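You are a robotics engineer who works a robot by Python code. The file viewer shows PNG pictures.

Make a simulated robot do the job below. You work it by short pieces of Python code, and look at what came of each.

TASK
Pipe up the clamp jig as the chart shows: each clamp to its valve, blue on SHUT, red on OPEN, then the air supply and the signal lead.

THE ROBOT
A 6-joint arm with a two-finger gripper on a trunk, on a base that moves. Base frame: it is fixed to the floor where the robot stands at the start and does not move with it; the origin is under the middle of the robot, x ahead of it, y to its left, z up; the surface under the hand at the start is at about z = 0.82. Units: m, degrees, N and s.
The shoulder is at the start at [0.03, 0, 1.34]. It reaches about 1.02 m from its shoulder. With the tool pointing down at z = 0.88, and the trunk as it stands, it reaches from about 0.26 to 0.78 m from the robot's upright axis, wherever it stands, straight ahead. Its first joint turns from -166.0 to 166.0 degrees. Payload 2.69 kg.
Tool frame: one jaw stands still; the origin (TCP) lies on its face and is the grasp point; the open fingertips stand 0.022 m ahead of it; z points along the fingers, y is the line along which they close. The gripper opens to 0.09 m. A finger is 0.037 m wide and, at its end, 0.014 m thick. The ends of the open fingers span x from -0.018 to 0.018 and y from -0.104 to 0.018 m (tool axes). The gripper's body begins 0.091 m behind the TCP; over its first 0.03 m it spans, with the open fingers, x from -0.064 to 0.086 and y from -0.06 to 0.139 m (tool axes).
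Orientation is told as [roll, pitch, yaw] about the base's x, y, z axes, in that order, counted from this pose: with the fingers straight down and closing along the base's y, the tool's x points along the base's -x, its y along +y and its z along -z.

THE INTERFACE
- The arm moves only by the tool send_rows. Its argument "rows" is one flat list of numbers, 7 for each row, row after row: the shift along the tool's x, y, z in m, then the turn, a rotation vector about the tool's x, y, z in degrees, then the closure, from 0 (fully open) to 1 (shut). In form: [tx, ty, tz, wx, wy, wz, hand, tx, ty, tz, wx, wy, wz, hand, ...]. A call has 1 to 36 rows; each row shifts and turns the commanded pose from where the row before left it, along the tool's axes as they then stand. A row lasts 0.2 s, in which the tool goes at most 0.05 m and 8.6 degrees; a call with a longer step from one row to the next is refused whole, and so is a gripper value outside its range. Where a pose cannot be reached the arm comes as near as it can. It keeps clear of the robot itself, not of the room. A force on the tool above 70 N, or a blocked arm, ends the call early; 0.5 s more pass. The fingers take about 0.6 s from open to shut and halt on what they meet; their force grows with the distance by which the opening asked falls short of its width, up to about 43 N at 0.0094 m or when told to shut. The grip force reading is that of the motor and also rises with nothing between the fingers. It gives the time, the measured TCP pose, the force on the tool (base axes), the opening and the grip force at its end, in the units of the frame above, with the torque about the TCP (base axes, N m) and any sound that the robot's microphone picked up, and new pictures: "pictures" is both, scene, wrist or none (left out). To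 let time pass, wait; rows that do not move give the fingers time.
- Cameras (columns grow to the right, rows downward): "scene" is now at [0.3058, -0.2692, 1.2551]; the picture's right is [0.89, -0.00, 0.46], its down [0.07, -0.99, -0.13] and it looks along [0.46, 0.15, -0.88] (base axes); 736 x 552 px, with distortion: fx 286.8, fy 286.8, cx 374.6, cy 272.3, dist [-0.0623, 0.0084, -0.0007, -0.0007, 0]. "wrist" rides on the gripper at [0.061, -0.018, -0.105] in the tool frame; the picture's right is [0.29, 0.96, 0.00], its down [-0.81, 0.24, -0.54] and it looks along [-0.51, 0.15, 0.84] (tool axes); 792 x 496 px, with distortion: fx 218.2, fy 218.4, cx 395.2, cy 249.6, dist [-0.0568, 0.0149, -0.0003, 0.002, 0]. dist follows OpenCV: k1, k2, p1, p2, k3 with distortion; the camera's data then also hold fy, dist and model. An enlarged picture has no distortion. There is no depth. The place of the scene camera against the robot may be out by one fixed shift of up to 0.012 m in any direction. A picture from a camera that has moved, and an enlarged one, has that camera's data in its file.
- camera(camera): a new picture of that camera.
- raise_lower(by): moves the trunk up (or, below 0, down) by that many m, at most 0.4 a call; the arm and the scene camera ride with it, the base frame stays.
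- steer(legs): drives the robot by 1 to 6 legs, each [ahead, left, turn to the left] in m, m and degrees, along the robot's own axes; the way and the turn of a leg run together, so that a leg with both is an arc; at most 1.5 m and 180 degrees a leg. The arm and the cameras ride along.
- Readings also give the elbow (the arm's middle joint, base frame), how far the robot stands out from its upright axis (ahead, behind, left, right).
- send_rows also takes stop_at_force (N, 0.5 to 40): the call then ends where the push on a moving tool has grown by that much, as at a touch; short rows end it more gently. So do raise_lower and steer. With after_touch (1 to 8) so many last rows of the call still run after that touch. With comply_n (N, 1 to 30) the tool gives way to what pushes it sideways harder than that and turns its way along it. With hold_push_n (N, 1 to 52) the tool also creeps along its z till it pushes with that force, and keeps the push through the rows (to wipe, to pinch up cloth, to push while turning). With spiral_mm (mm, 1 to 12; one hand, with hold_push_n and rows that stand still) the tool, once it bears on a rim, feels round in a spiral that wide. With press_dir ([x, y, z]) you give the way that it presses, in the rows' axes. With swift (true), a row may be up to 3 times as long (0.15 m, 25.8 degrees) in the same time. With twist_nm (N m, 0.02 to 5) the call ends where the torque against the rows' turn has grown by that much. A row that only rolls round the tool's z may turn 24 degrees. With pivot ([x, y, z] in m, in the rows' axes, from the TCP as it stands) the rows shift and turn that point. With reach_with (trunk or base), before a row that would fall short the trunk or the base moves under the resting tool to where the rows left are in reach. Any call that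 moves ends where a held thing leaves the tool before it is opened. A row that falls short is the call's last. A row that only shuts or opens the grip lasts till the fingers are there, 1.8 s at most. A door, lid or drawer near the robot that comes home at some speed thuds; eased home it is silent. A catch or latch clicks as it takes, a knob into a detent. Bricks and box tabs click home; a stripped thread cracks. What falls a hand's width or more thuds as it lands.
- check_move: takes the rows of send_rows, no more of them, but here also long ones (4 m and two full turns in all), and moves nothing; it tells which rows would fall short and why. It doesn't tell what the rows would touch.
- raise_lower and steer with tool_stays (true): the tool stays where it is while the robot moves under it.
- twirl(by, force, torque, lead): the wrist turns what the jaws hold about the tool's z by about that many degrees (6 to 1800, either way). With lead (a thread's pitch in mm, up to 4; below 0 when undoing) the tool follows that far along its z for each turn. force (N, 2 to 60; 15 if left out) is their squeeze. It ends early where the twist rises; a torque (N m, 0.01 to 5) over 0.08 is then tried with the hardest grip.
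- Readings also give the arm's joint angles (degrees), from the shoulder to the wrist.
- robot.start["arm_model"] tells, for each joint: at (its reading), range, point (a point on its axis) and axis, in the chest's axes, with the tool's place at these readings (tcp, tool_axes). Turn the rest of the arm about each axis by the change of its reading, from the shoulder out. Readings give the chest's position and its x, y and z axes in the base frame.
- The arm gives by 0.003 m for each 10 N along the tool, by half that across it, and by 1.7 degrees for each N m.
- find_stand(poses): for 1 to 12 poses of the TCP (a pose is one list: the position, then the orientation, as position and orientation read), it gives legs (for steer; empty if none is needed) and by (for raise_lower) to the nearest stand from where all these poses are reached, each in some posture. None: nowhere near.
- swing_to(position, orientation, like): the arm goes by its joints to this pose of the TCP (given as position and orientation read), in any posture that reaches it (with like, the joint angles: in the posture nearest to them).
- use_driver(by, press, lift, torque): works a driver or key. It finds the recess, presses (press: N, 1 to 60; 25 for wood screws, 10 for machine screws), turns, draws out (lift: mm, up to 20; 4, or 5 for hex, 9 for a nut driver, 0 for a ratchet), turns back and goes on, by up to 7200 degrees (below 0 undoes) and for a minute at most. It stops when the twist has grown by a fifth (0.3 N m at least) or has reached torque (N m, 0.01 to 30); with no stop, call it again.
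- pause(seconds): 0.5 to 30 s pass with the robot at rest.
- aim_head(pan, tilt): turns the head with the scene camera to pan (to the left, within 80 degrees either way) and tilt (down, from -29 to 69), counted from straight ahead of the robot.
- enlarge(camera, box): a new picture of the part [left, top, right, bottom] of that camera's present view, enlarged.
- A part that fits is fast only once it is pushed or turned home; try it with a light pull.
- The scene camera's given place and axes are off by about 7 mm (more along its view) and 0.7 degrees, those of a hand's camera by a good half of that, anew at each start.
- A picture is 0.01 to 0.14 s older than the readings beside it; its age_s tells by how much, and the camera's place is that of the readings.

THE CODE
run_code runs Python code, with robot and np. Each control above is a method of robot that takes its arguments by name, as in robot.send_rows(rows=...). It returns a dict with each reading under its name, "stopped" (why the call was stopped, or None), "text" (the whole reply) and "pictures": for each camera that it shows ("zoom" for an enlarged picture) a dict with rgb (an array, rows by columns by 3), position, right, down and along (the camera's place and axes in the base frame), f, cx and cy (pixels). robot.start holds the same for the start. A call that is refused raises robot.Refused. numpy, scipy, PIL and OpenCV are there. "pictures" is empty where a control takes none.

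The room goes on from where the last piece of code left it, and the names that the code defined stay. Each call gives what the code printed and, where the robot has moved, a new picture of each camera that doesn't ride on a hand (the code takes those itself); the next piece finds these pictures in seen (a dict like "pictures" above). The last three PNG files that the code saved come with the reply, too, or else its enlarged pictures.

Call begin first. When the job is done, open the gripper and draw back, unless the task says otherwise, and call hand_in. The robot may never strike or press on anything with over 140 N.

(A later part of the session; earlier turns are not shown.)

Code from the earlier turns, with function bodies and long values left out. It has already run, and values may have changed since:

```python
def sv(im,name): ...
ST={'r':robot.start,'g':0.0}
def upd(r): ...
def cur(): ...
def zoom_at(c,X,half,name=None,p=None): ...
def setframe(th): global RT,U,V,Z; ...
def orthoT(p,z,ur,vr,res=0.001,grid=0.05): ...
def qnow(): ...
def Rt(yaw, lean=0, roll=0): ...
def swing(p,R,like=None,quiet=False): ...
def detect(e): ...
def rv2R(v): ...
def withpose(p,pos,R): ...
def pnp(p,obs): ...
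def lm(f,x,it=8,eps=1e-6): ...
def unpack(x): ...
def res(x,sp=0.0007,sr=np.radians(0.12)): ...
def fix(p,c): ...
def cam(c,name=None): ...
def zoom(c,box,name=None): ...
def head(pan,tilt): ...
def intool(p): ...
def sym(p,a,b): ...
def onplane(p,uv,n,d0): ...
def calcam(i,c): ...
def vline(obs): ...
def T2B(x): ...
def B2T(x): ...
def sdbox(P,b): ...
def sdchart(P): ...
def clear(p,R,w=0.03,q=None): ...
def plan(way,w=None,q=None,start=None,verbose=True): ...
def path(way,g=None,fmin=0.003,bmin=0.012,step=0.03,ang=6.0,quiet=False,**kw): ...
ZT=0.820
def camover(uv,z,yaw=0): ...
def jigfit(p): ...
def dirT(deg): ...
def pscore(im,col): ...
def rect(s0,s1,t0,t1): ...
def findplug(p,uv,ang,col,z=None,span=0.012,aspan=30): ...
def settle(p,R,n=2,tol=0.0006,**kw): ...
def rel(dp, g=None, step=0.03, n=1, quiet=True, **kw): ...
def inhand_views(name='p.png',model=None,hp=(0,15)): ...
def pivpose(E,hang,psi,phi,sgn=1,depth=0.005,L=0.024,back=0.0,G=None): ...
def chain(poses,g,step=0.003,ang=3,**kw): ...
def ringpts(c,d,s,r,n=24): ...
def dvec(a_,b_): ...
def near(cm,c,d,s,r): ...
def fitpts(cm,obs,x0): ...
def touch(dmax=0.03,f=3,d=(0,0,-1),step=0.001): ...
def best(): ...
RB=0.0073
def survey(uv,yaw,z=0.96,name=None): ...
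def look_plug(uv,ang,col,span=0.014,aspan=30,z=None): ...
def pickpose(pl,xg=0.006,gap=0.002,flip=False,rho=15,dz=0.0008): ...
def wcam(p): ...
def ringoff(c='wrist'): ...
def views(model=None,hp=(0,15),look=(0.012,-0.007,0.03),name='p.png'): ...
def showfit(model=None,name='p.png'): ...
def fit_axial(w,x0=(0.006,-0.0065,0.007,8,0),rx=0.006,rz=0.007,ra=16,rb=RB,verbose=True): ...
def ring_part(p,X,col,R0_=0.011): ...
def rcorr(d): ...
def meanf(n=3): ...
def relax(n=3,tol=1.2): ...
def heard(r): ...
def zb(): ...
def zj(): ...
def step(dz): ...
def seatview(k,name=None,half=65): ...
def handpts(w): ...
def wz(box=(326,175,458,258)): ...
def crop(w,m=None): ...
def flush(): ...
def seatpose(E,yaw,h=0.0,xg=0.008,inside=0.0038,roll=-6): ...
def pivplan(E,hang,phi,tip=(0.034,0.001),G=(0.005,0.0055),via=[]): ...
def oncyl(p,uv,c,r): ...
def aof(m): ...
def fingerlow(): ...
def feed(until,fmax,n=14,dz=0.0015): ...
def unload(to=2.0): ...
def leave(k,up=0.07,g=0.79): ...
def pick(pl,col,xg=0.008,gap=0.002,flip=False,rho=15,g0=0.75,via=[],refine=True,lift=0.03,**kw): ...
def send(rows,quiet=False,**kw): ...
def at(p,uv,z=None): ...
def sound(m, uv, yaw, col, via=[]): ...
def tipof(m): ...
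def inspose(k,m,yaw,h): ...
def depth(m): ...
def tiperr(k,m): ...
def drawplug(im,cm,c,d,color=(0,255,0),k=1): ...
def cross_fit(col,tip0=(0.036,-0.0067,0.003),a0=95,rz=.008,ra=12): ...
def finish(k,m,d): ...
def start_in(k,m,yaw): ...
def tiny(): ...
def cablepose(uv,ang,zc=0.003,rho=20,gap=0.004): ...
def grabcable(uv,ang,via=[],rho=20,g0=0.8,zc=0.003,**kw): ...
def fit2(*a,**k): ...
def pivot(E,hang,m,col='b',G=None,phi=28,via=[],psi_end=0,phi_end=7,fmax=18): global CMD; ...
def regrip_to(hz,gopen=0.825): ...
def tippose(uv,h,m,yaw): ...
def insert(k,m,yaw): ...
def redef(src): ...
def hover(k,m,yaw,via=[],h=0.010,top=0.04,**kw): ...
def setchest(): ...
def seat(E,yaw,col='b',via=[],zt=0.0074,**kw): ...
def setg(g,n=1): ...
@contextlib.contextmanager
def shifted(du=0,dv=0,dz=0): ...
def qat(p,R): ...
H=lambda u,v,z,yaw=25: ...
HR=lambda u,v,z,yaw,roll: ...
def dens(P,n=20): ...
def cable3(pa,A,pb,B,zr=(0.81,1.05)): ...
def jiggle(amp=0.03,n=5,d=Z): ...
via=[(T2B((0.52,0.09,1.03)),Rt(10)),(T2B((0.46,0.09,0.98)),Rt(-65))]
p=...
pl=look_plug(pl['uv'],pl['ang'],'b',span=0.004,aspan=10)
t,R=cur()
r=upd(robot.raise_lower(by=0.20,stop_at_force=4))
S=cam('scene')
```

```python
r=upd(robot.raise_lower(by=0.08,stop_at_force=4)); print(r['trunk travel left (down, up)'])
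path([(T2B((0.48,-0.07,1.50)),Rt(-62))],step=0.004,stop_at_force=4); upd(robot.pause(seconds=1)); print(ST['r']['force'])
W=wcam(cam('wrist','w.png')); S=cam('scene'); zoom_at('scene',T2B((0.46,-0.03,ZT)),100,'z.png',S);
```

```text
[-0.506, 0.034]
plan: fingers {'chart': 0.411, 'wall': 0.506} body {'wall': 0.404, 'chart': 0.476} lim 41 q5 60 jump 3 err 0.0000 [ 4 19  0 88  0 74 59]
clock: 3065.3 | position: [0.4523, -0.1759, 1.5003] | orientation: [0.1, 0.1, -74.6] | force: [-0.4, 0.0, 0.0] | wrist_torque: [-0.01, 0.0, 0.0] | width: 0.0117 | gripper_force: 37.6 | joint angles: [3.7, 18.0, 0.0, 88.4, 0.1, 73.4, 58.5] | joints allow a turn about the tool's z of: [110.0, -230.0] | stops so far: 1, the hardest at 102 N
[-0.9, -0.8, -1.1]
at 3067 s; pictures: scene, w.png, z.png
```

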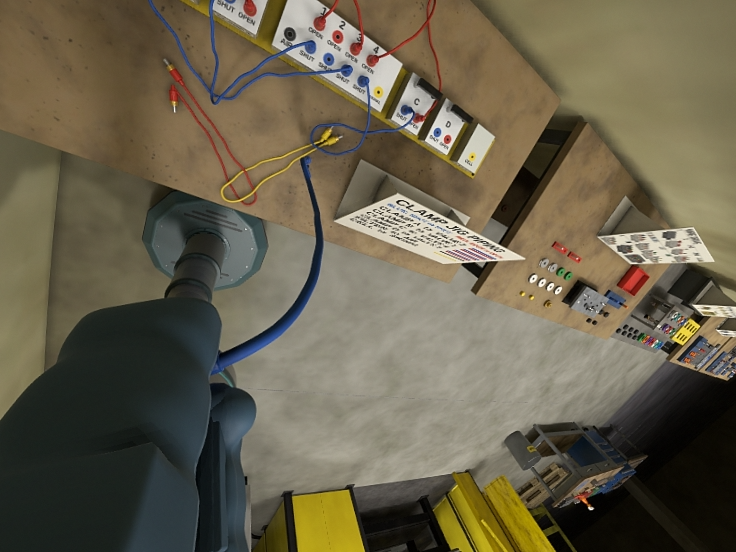

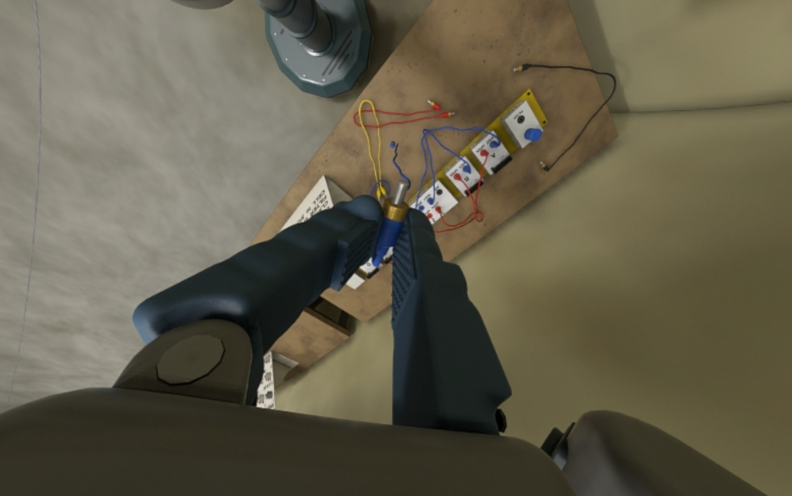

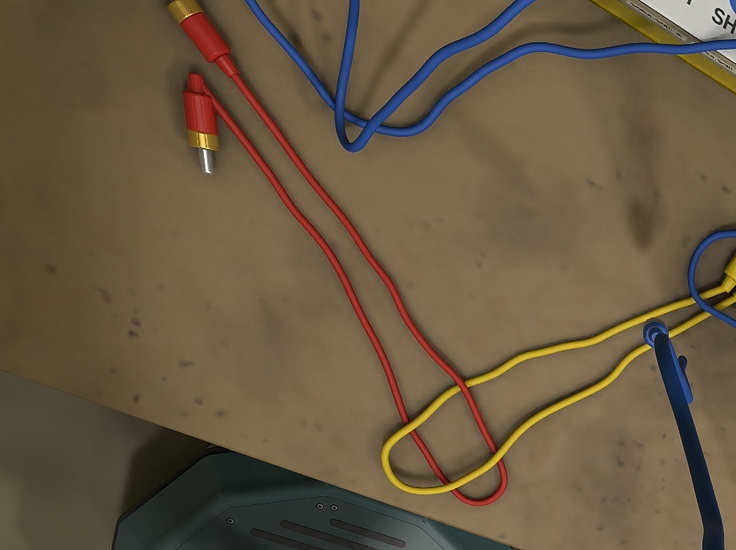

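```python
head(0,0)
path([HR(0.50,-0.06,1.68,-90,25)],step=0.008,ang=3)
r=upd(robot.steer(legs=[[0.20,0,0]],stop_at_force=6)); print(r['stopped'],B2T(r['position'])); setchest()
path([HR(0.85,-0.02,1.68,-90,50)],step=0.008,ang=3)
r=upd(robot.steer(legs=[[0,-0.49,0]],stop_at_force=6)); print(r['stopped'],B2T(r['position'])); setchest()
upd(robot.pause(seconds=2)); w=wcam(cam('wrist','w.png')); print(ST['r']['width'])
```

```text
plan: fingers {'chart': 0.482, 'wall': 0.502} body {'wall': 0.406, 'lwall': 0.547} lim 42 q5 69 jump 3 err 0.0000 [ 3  6  0 80  1 69 87]
clock: 3078.1 | position: [0.4738, -0.1672, 1.6799] | orientation: [25.5, -0.2, -102.4] | force: [-0.6, -0.1, -0.3] | wrist_torque: [0.01, 0.0, -0.01] | width: 0.0117 | gripper_force: 38.0 | joint angles: [2.5, 5.8, 0.0, 80.7, 0.9, 67.9, 87.5] | joints allow a turn about the tool's z of: [80.0, -260.0] | stops so far: 1, the hardest at 102 N
None [ 0.7029 -0.0556  1.6797]
base [ 0.115 -0.042] -11.9
plan: fingers {'wall': 0.148, 'lwall': 0.572} body {'wall': 0.126, 'lwall': 0.507} lim 50 q5 37 jump 3 err 0.0000 [-1 15  0 78 -2 37 93]
clock: 3087.1 | position: [0.8239, -0.2056, 1.6792] | orientation: [50.1, -0.3, -102.3] | force: [0.0, 0.1, -0.7] | wrist_torque: [-0.02, 0.01, 0.03] | width: 0.0117 | gripper_force: 37.6 | joint angles: [-1.7, 14.7, 0.0, 78.6, -2.9, 36.5, 93.6] | joints allow a turn about the tool's z of: [80.0, -260.0] | stops so far: 1, the hardest at 102 N
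None [ 0.854  -0.5067  1.6806]
base [ 0.121 -0.527] -12.3
0.0117
at 3099 s; pictures: scene, w.png
```

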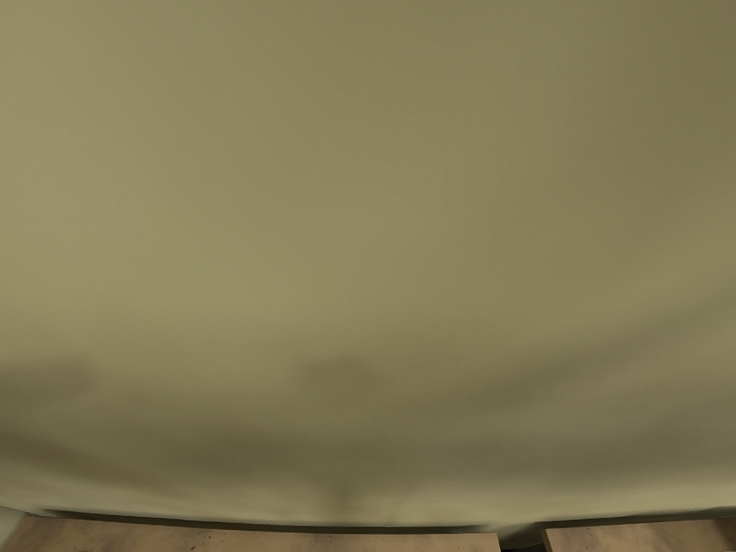

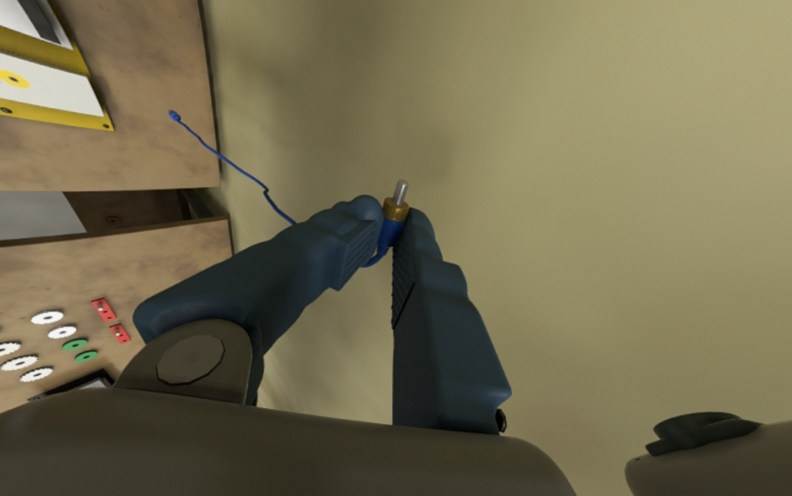

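```python
print(at(w,(174,117),1.12))
path([HR(0.865,-0.49,1.66,-90,48)],step=0.008)
r=upd(robot.raise_lower(by=-0.255)); print(B2T(r['position']),r['chest position'])
path([HR(0.865,-0.58,1.35,-90,42),HR(0.865,-0.72,1.26,-90,35),HR(0.85,-0.78,1.13,-90,28),HR(0.82,-0.72,1.03,-90,12),HR(0.80,-0.62,0.97,-90,0)],step=0.01,ang=3)
r=upd(robot.raise_lower(by=-0.03,tool_stays=True)); print(r['chest position'])
head(-25,15); cam('wrist','w.png');
```

```text
[ 0.859  -0.5616]
plan: fingers {'wall': 0.134, 'chart': 0.62} body {'wall': 0.107, 'chart': 0.636} lim 69 q5 37 jump 2 err 0.0000 [-3 18  0 77 -4 38 96]
clock: 3100.9 | position: [0.736, -0.6688, 1.6597] | orientation: [48.0, -0.2, -102.8] | force: [-0.6, 0.1, -0.3] | wrist_torque: [0.01, -0.01, -0.02] | width: 0.0117 | gripper_force: 37.3 | joint angles: [-3.3, 17.2, 0.0, 77.2, -4.8, 37.5, 96.2] | joints allow a turn about the tool's z of: [70.0, -270.0] | stops so far: 1, the hardest at 102 N
[ 0.8645 -0.4905  1.4062] [0.0036, -0.5392, 1.1811]
plan: fingers {'CELLb': 0.079, 'barD': 0.092} body {'wall': 0.071, 'barD': 0.15} lim 63 q5 37 jump 3 err 0.0000 [ 9 51  0 78  0 52 81]
clock: 3119.6 | position: [0.6418, -0.7809, 0.9691] | orientation: [0.1, -0.3, -102.6] | force: [0.2, 0.6, 0.3] | wrist_torque: [-0.01, 0.01, -0.01] | width: 0.0112 | gripper_force: 37.6 | joint angles: [8.7, 49.5, 0.0, 79.3, -0.2, 50.8, 81.7] | joints allow a turn about the tool's z of: [90.0, -250.0] | stops so far: 1, the hardest at 102 N
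[0.0041, -0.5407, 1.1519]
at 3122 s; pictures: scene, w.png
```

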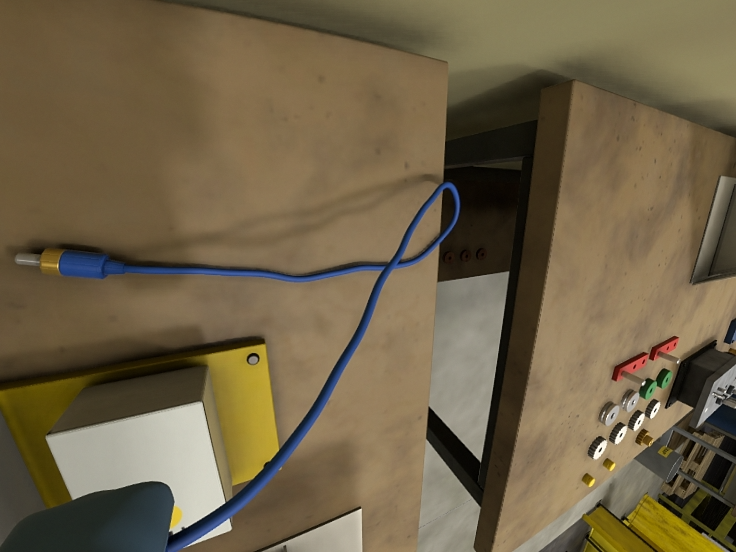

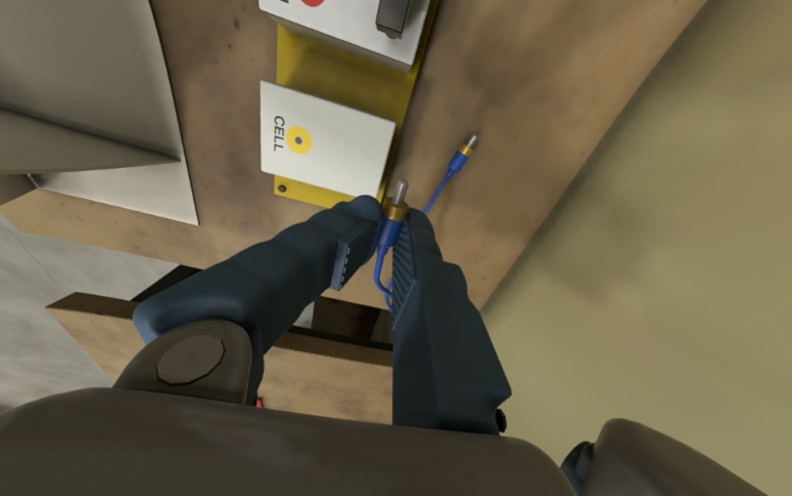

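```python
head(0,0)
m=seat((0.7825,-0.603),-90,'b',xg=0.007,roll=-2)
m=pivot((0.765,-0.635),90,m,'b',phi=27)
m=sound(m,(0.762,-0.612),-90,'b'); flush(); cam('wrist','w.png');
```

```text
plan: fingers {'CELLb': -0.0, 'plate': 0.032} body {'barD': 0.066, 'wall': 0.079} lim 64 q5 48 jump 1 err 0.0000 [ 8 54  0 80  0 48 83]
seat: contact at plug depth 13.6 mm side err [-1.8  1. ]
[g1.000 zc 13.6 F 1 w 11.2 N 37] [g1.000 zc 13.5 F 5 w 11.2 N 38] [g1.000 zc 13.5 F 8 w 11.2 N 37] [g0.866 zc 9.7 F 0 w 13.9 N 8] [g0.866 zc 9.3 F 5 w 13.5 N 8] [g0.866 zc 7.9 F 10 w 13.5 N 8] [g0.866 zc 7.6 F 11 w 13.5 N 8] [g0.866 zc 7.8 F 13 w 13.7 N 8] [g0.866 zc 7.2 F 14 w 13.8 N 8]
width 0.0134 32.5
in hand: middle [ 8.6 -6.8  6.9] a 89.3 b -0.2 tip [34.6 -6.8  7.2] score 0.69
plan: fingers {'CELLb': 0.005, 'plate': 0.027} body {'barD': 0.029, 'CELLb': 0.061} lim 55 q5 43 jump 5 err 0.0001 [  9  50   0  86 -10  44  89]
pivot: psi0 60 start err [-0.9  0.9  0.2] face met -1.5 mm late 
force 8.2 [-3.8, -7.5, 0.5] 0.0138 19.0
  mid err [ 0.1 -5.6 -0.2]
force 5.9 [-1.8, -5.6, -0.1] 0.0138 18.3
in hand: middle [ 1.3 -6.7 12.1] a 11.9 b -0.3 tip [ 6.7 -6.8 37.6] score 0.77
0.0138 18.5
tip depth by touch 38.2 finger over box 14.0
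in hand: middle [ 1.  -6.3 12.8] a 12.4 b -0.4 tip [ 6.6 -6.5 38.2] score 0.73
at 3171 s; pictures: scene, p.png, w.png
```

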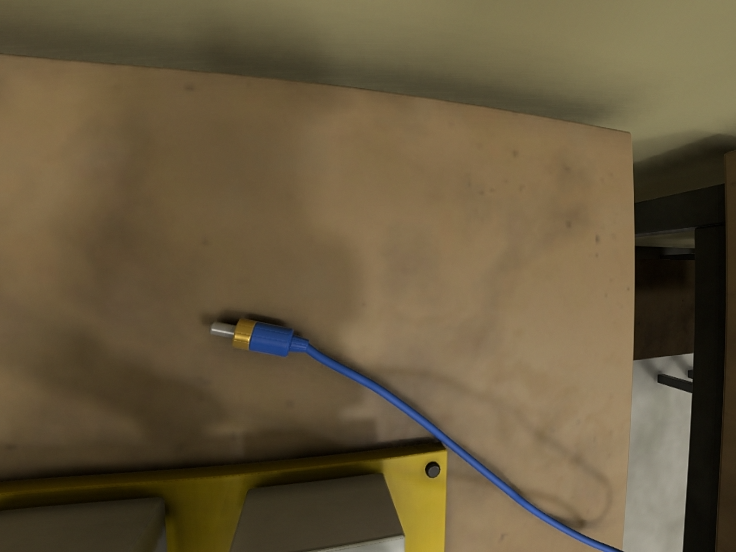

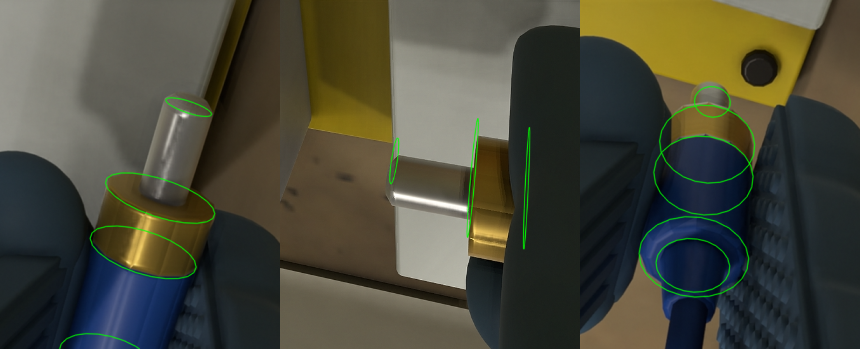

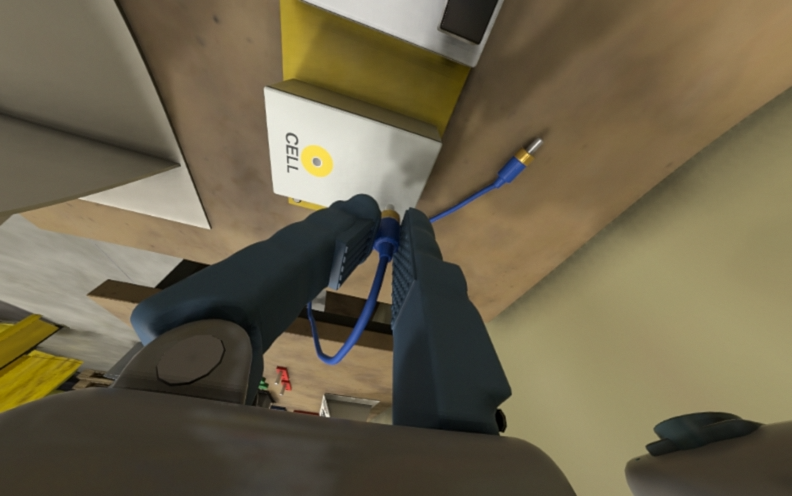

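```python
t,R=cur()
path([(t+[0,0,0.06],R),(T2B((0.82,-0.58,1.08)),R),(T2B((0.80,-0.49,1.08)),R),tippose((0.712,-0.467),0.11,m,-90)],step=0.012,ang=4)
yaws('DS',m,(-130,-110,-90,-70))
head(-25,20); cam('wrist','w.png');
```

```text
plan: fingers {'CELLb': 0.041, 'barD': 0.07} body {'wall': 0.052, 'barD': 0.099} lim 48 q5 46 jump 4 err 0.0000 [-11  34   0  96 -15  53 111]
clock: 3177.9 | position: [0.5998, -0.6118, 1.021] | orientation: [0.2, -12.5, -102.7] | force: [0.4, 0.1, -1.0] | wrist_torque: [0.0, -0.03, 0.01] | width: 0.0134 | gripper_force: 43.1 | joint angles: [-10.8, 34.4, 0.0, 95.3, -15.5, 53.3, 110.8] | joints allow a turn about the tool's z of: [60.0, -280.0] | stops so far: 1, the hardest at 102 N
-130 | F barD 19 plugCO 22 | B barD 38 barC 60 | q [ -8  48   0  92 -11  50 147]
-110 | F barD 21 plugCO 30 | B barD 47 barC 65 | q [-10  46   0  95 -15  45 132]
-90 | F barD 26 barC 36 | B barD 47 barC 54 | q [-10  45   0  99 -19  40 116]
-70 | F barD 24 plugCO 35 | B barC 40 barD 52 | q [-11  43   0 103 -22  34 100]
at 3180 s; pictures: scene, w.png
```

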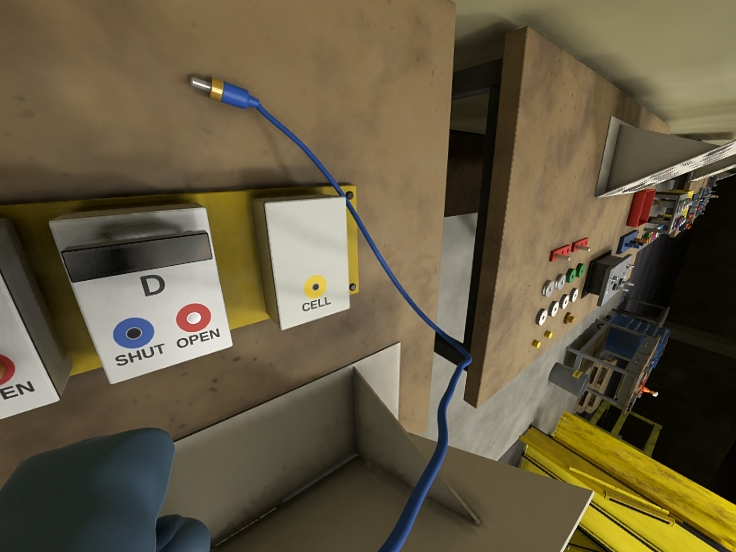

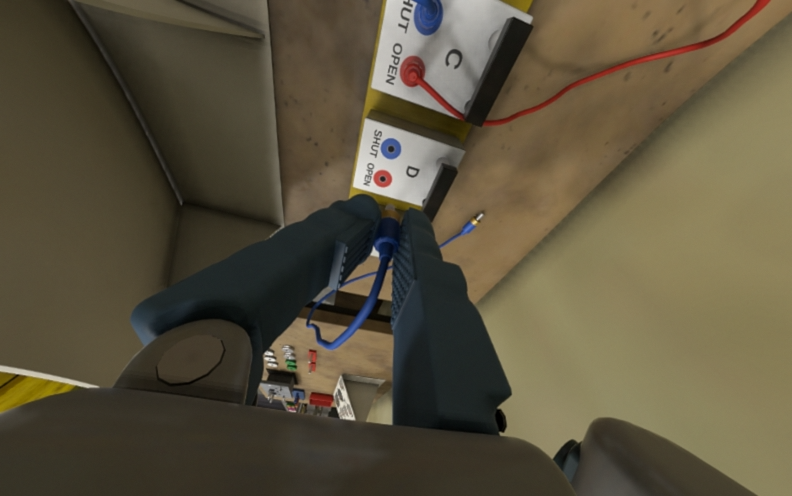

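```python
head(0,0); m,e=hover('DS',m,-90)
assert e is not None and np.hypot(*e[:2])<0.004
insert('DS',m,-90); flush()
```

```text
plan: fingers {'Db': 0.008, 'barD': 0.027} body {'barD': 0.05, 'barC': 0.057} lim 48 q5 40 jump 1 err 0.0001 [-10  44   0  99 -19  40 116]
in hand: middle [ 0.7 -6.6 13.1] a 14.6 b -0.6 tip [ 7.2 -6.9 38.2] score 0.73
to socket (u,v,z) mm [-0.4  0.2 -9.9] r 11.0 n 55
to socket (u,v,z) mm [ 0.  -1.1 -6.4] r 11.0 n 45
to socket (u,v,z) mm [-0.2  0.2 -2.3] r 10.9 n 39
40.0:0(1) 38.2:-0(0) 37.3:1(2) 36.6:2(1) 35.3:4(1) 33.9:3(1) 33.2:4(2) 31.2:7(3) 31.0:9(1) 30.8:11(2) 28.3:8(1) 28.1:8(1) 25.7:9(2)* ['heard: snap']
depth 13.1 finger over box 0.5
regrip at 29.4 0.0131
29.4:3(3) 29.4:6(0) 29.2:10(1) 29.2:13(2) 29.2:15(3) 28.2:20(2) 28.2:23(1) []
28.2:27(3) []
finger over box 3.0
DS snap
at 3223 s; pictures: scene, p.png
```

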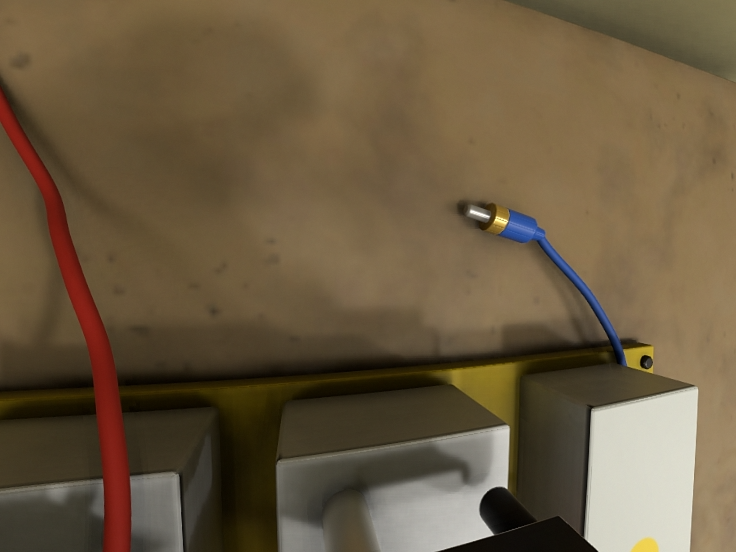

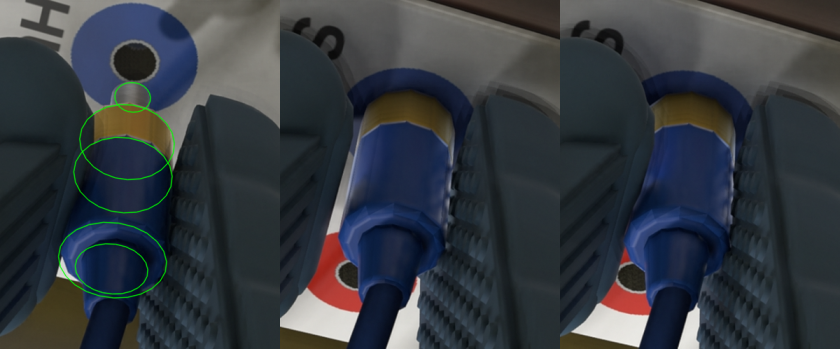

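```python
leave('DS',up=0.13)
p,R=camover((0.84,-0.57),1.0,-90); path([(p+[0,0,0.04],R),(p,R)],step=0.02,ang=5)
S=cam('scene'); sv(orthoT(S,ZT+RB,(0.65,1.0),(-0.8,-0.3),0.0006),'p.png')
```

```text
force [-0.7, 0.3, -0.9]
plan: fingers {'barD': 0.075, 'plugDS': 0.098} body {'chart': 0.115, 'barD': 0.148} lim 50 q5 48 jump 4 err 0.0000 [ 5 36  0 96  0 48 85]
clock: 3230.3 | position: [0.5811, -0.7153, 1.0007] | orientation: [-0.2, -0.2, -102.6] | force: [-0.4, 0.5, -0.3] | wrist_torque: [-0.05, 0.03, -0.04] | width: 0.0191 | gripper_force: 0.1 | joint angles: [4.8, 35.2, 0.0, 96.3, -0.2, 48.4, 85.5] | joints allow a turn about the tool's z of: [80.0, -250.0] | stops so far: 1, the hardest at 102 N
at 3230 s; pictures: scene, p.png
```

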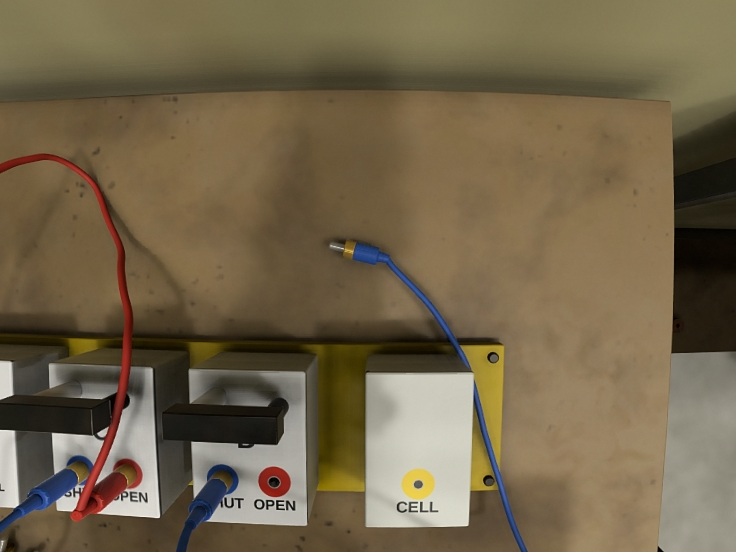

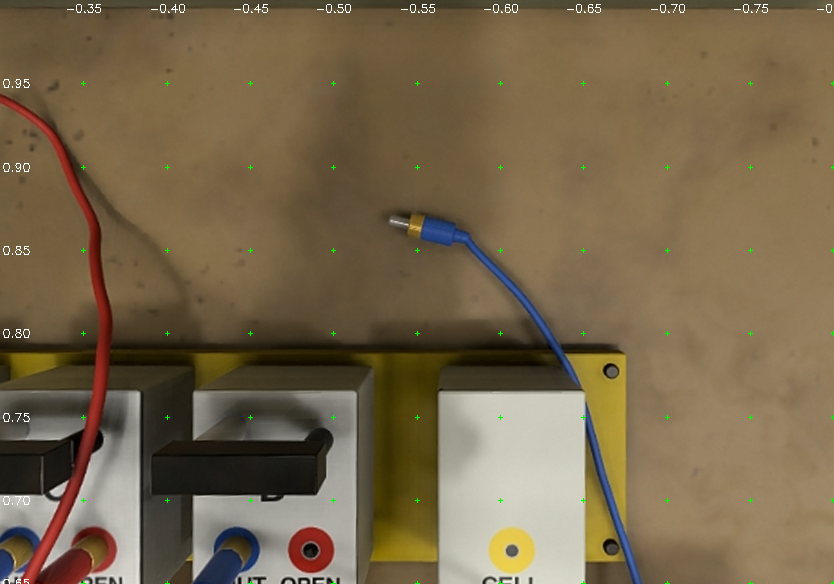

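```python
pl=look_plug((0.863,-0.559),77,'b',span=0.008,aspan=10); print({k:v for k,v in pl.items() if k!='im'})
pick(pl,'b',xg=0.007,rho=9,g0=0.76)
t,R=cur()
p,Rs=seatpose((0.7825,-0.606),-90,0.008,xg=0.007,roll=-2)
path([(t+[0,0,0.055],R),(T2B((0.83,-0.65,0.93)),Rt(-95)),(T2B((0.80,-0.66,0.925)),Rs),(p+[0,0,0.015],Rs)],step=0.01,ang=4)
head(-25,25); flush(); cam('wrist','w.png');
```

```text
{'uv': array([ 0.8622, -0.5585]), 'ang': 76.68767457732704, 'score': np.float64(0.9631590843200684), 'z': 0.828}
plan: fingers {'table': 0.002, 'CELLb': 0.023} body {'wall': 0.029, 'barD': 0.037} lim 55 q5 39 jump 1 err 0.0000 [  3  63   0  70  -2  39 102]
wrist re-find: side 0.3 along -0.1 ang 0.0 score 0.91
touch height over the bench -0.0022
width 0.0114 0.0114 40.8
plan: fingers {'CELLb': 0.023, 'barD': 0.042} body {'wall': 0.028, 'barD': 0.07} lim 59 q5 42 jump 3 err 0.0000 [ 8 51  0 80  0 50 82]
clock: 3246.3 | position: [0.6311, -0.7711, 0.9155] | orientation: [-2.0, -0.3, -102.7] | force: [-0.2, -0.1, -0.4] | wrist_torque: [0.03, 0.01, 0.02] | width: 0.0114 | gripper_force: 41.0 | joint angles: [8.1, 50.8, 0.0, 80.9, -0.7, 49.9, 82.8] | joints allow a turn about the tool's z of: [90.0, -250.0] | stops so far: 1, the hardest at 102 N
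at 3248 s; pictures: scene, p.png, w.png
```

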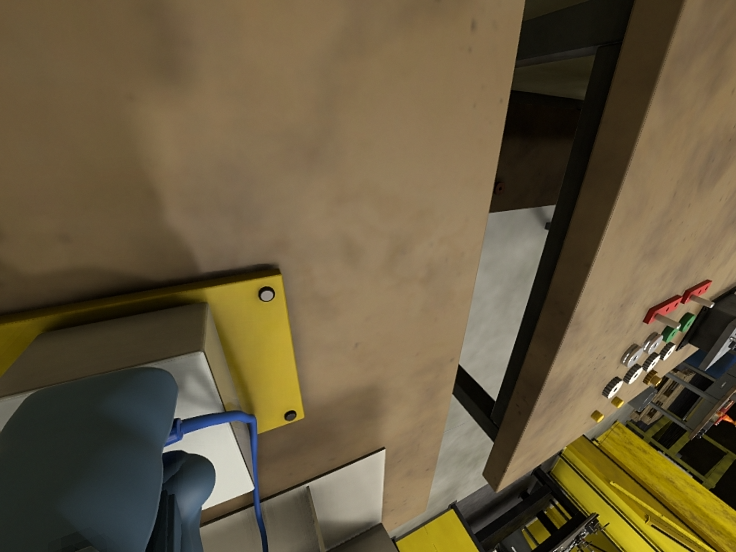

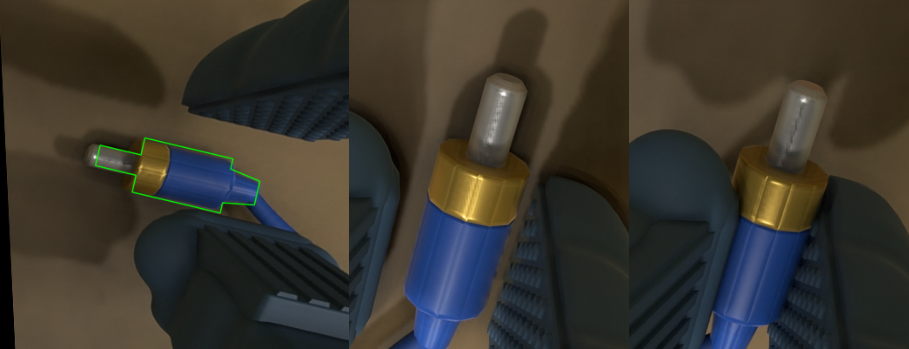

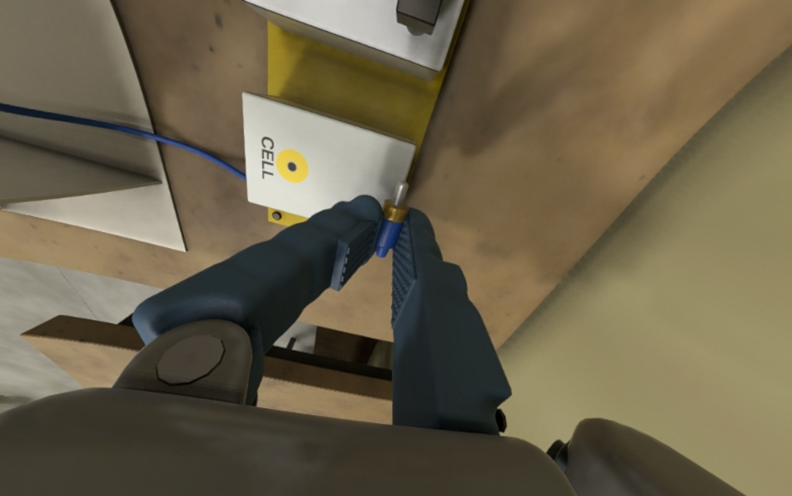

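```python
head(0,0)
m=seat((0.7825,-0.606),-90,'b',top=0,xg=0.007,roll=-2)
t,R=cur()
m=pivot((0.765,-0.635),90,m,'b',phi=27,via=[(t-0.06*V+[0,0,0.01],R)])
m=sound(m,(0.762,-0.618),-90,'b'); flush(); cam('wrist','w.png');
```

```text
plan: fingers {'CELLb': -0.0, 'plate': 0.032} body {'barD': 0.067, 'wall': 0.079} lim 64 q5 48 jump 1 err 0.0000 [ 8 54  0 80  0 48 82]
seat: contact at plug depth 13.2 mm side err [ 0.4 -0.1]
[g1.000 zc 13.2 F 1 w 11.4 N 41] [g1.000 zc 13.1 F 5 w 11.4 N 41] [g1.000 zc 13.0 F 8 w 11.4 N 41] [g0.866 zc 8.0 F 0 w 13.8 N 10] [g0.866 zc 7.9 F 3 w 13.8 N 9] [g0.866 zc 7.7 F 5 w 13.8 N 9] [g0.866 zc 8.4 F 8 w 13.8 N 9] [g0.866 zc 8.4 F 10 w 13.8 N 9] [g0.866 zc 8.3 F 13 w 13.8 N 9] [g0.866 zc 8.2 F 14 w 13.8 N 9] [g0.866 zc 6.7 F 17 w 13.8 N 9]
width 0.0136 40.7
in hand: middle [ 3.7 -6.7  7.1] a 91.3 b 0.2 tip [29.7 -6.7  6.5] score 0.87
plan: fingers {'CELLb': 0.0, 'plate': 0.024} body {'barD': 0.024, 'CELLb': 0.058} lim 55 q5 43 jump 5 err 0.0001 [  8  50   0  86 -10  43  89]
pivot: psi0 61 start err [0.7 0.2 0.3] face met -0.8 mm late 
force 13.2 [-4.7, -12.5, 0.6] 0.0141 19.5
  mid err [-1.4 -5.3 -0.4]
force 7.8 [-3.5, -7.2, 1.2] 0.0136 18.1
in hand: middle [-2.3 -6.4 10.9] a 19.6 b -0.2 tip [ 6.5 -6.5 35.4] score 0.81
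0.0136 17.9
tip depth by touch 34.5 finger over box 8.9
in hand: middle [-1.9 -6.4  9.9] a 19.1 b -0.6 tip [ 6.6 -6.6 34.5] score 0.77
at 3298 s; pictures: scene, p.png, w.png
```

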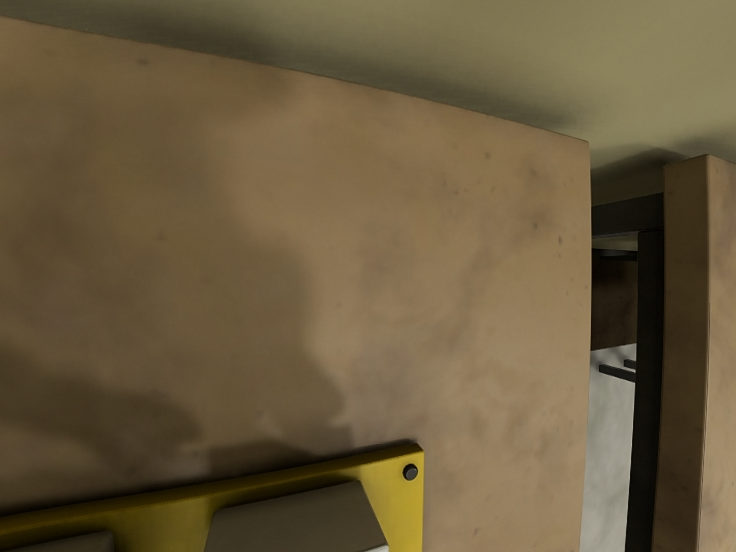

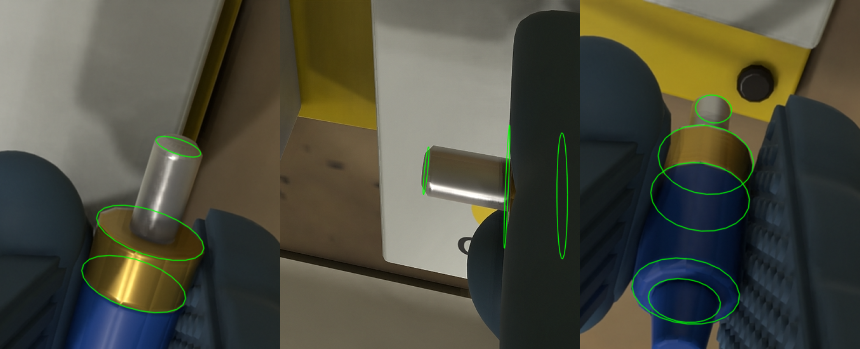

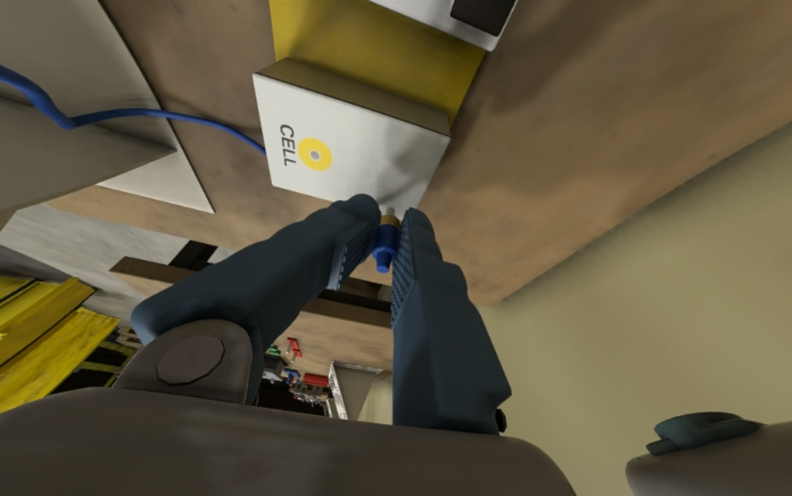

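```python
import inspect
S=cam('scene','s.png'); W=cam('wrist','w.png')
print(B2T(cur()[0]),qnow())
```

```text
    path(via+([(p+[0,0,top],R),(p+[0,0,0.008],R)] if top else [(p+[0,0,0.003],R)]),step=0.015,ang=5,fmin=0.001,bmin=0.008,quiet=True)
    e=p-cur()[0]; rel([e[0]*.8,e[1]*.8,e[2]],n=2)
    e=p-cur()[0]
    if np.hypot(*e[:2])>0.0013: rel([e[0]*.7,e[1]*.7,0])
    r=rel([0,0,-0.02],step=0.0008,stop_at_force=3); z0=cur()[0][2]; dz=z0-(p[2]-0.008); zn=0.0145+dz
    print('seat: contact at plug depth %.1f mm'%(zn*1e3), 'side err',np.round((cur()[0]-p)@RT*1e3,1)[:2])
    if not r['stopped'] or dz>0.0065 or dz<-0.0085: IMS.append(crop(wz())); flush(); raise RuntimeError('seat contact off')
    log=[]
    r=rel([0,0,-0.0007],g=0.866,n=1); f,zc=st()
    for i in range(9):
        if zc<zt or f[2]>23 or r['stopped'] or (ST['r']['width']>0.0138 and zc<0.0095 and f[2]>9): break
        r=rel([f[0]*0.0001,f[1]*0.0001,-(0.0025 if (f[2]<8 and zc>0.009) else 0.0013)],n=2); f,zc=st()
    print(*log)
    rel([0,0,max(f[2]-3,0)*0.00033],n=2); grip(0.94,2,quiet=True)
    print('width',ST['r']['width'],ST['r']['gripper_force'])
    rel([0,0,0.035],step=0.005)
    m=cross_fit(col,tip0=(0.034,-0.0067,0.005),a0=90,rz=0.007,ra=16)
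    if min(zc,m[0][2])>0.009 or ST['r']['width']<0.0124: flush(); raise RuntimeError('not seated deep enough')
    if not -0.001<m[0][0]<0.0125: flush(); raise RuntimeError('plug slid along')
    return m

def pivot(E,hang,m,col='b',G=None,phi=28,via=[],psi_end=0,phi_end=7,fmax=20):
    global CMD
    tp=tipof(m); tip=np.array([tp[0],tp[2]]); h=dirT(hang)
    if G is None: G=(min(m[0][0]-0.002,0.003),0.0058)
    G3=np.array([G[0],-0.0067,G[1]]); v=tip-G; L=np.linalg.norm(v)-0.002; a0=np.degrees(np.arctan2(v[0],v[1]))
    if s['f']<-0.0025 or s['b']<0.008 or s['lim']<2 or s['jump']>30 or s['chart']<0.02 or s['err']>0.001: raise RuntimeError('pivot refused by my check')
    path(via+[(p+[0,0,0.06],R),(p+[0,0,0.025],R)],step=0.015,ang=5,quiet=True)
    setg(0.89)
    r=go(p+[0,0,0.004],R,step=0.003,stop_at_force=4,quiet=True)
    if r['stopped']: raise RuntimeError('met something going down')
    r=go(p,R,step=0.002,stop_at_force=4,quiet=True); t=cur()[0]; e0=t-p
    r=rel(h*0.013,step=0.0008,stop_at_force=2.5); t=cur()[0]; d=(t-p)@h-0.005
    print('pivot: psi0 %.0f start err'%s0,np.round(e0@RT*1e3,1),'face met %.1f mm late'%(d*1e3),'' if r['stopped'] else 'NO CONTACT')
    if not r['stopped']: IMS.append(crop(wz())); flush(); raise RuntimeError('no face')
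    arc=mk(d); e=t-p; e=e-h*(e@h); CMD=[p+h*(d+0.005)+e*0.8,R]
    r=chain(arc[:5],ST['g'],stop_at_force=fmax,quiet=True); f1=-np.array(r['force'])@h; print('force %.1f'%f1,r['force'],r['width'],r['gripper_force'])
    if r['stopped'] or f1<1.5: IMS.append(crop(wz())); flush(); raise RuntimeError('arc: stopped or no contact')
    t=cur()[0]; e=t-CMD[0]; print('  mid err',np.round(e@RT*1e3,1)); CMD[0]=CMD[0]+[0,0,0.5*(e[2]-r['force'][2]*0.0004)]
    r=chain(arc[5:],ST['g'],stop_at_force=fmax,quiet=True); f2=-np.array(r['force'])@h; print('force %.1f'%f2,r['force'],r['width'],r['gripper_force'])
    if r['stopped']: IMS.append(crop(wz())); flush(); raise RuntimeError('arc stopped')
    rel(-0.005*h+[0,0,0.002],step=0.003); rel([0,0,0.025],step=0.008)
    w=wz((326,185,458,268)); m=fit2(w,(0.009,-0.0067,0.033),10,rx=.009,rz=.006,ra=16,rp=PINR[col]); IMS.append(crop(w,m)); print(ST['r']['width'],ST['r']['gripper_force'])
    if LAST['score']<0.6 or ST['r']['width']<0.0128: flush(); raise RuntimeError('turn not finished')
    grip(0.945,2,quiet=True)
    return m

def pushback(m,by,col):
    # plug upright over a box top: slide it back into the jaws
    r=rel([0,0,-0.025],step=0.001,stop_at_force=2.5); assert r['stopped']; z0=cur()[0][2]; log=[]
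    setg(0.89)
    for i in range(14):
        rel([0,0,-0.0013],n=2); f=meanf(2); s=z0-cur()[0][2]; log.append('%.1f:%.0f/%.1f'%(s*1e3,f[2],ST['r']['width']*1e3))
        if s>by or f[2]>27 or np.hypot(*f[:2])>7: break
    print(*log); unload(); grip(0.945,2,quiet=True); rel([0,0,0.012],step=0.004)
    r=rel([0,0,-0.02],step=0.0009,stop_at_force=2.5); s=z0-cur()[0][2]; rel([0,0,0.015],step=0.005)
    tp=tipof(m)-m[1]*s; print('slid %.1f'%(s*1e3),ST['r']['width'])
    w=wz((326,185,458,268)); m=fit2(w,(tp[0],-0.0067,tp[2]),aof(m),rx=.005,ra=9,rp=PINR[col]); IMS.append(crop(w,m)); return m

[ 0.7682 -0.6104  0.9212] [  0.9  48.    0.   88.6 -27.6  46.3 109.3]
at 3298 s; pictures: s.png, w.png
```

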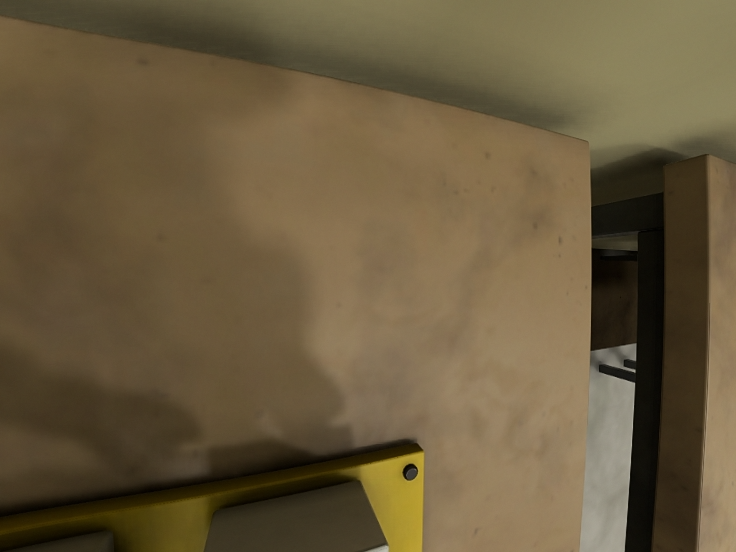

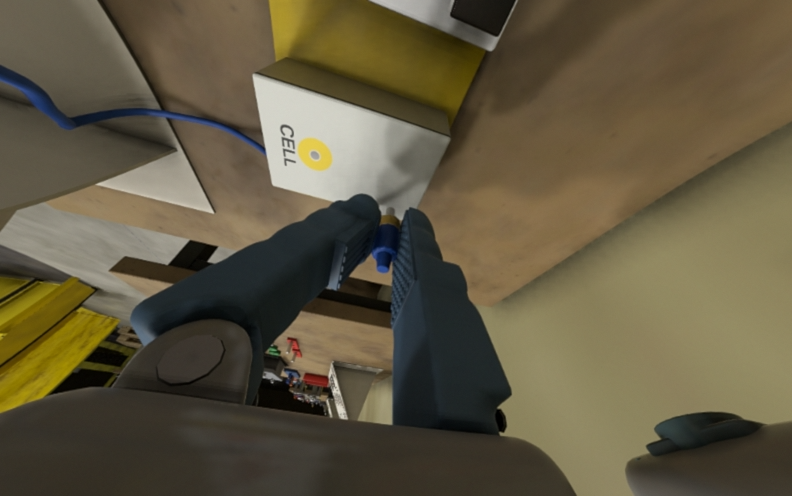

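```python
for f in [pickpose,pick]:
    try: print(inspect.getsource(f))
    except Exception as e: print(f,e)
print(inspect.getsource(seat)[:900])
yaws('S2',m,(-120,-90,-60,0,60,90,120))
rel([0,0,0.07],step=0.012)
head(0,35); W=cam('wrist','w.png')
```

```text
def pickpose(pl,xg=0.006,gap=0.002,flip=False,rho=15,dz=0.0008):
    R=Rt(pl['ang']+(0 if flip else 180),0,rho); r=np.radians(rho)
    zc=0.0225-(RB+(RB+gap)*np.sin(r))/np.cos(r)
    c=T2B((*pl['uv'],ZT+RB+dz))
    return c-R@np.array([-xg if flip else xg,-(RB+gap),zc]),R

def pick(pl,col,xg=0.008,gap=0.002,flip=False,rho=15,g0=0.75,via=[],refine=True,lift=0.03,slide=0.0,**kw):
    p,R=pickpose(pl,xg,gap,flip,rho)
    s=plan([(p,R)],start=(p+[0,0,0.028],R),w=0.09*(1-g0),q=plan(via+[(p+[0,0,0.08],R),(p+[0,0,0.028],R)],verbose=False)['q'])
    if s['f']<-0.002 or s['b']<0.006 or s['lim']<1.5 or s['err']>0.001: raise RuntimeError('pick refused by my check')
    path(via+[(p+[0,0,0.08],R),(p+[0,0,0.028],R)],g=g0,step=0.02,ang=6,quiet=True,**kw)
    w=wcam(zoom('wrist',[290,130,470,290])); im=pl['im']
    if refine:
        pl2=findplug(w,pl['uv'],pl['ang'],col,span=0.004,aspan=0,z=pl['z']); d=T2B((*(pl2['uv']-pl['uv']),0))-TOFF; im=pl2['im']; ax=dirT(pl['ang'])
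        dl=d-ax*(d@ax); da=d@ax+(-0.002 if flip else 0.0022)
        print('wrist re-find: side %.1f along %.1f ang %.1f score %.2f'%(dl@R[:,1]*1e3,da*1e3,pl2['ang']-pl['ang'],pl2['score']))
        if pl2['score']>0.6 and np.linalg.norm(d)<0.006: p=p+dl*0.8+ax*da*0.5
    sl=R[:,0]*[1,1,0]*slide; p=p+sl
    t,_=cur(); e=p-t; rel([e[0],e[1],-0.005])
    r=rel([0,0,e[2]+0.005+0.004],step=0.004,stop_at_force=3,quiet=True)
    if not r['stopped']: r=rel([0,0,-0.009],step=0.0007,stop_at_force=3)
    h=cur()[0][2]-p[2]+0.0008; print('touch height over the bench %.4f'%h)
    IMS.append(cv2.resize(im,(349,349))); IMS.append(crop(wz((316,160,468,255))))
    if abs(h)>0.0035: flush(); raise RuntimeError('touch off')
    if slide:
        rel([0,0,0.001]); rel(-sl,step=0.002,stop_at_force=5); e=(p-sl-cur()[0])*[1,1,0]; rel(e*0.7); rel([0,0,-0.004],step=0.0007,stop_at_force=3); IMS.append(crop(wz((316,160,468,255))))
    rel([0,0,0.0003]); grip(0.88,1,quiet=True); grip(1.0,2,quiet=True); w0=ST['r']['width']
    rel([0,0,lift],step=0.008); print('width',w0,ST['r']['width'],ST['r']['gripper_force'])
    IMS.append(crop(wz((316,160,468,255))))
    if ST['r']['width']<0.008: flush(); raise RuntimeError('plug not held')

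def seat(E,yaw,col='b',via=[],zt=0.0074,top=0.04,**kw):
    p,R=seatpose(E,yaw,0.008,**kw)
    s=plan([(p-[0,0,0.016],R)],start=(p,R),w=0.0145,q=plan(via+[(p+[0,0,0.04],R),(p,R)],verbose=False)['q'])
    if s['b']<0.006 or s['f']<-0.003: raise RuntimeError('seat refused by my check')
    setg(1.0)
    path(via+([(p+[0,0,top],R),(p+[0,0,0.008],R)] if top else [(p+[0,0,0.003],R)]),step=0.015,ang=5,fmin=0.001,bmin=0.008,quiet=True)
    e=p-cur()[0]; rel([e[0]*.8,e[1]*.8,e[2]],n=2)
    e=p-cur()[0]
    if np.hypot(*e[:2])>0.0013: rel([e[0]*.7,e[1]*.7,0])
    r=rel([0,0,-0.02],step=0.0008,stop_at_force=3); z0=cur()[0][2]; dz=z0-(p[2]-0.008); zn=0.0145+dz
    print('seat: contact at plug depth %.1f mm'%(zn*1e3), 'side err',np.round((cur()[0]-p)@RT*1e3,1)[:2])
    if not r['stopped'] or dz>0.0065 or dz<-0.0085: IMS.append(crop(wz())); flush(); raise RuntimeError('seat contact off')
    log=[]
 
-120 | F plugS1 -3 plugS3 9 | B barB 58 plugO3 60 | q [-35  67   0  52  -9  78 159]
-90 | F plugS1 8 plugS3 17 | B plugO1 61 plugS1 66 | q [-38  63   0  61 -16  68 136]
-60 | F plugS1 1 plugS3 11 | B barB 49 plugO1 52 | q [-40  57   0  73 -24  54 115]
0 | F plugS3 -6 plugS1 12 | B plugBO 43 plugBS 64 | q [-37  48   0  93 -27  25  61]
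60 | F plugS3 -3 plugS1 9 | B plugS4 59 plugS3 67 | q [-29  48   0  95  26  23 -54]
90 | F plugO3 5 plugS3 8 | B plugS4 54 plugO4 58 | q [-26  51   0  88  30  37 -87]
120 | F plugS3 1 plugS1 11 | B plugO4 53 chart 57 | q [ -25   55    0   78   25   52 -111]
at 3301 s; pictures: scene, w.png
```

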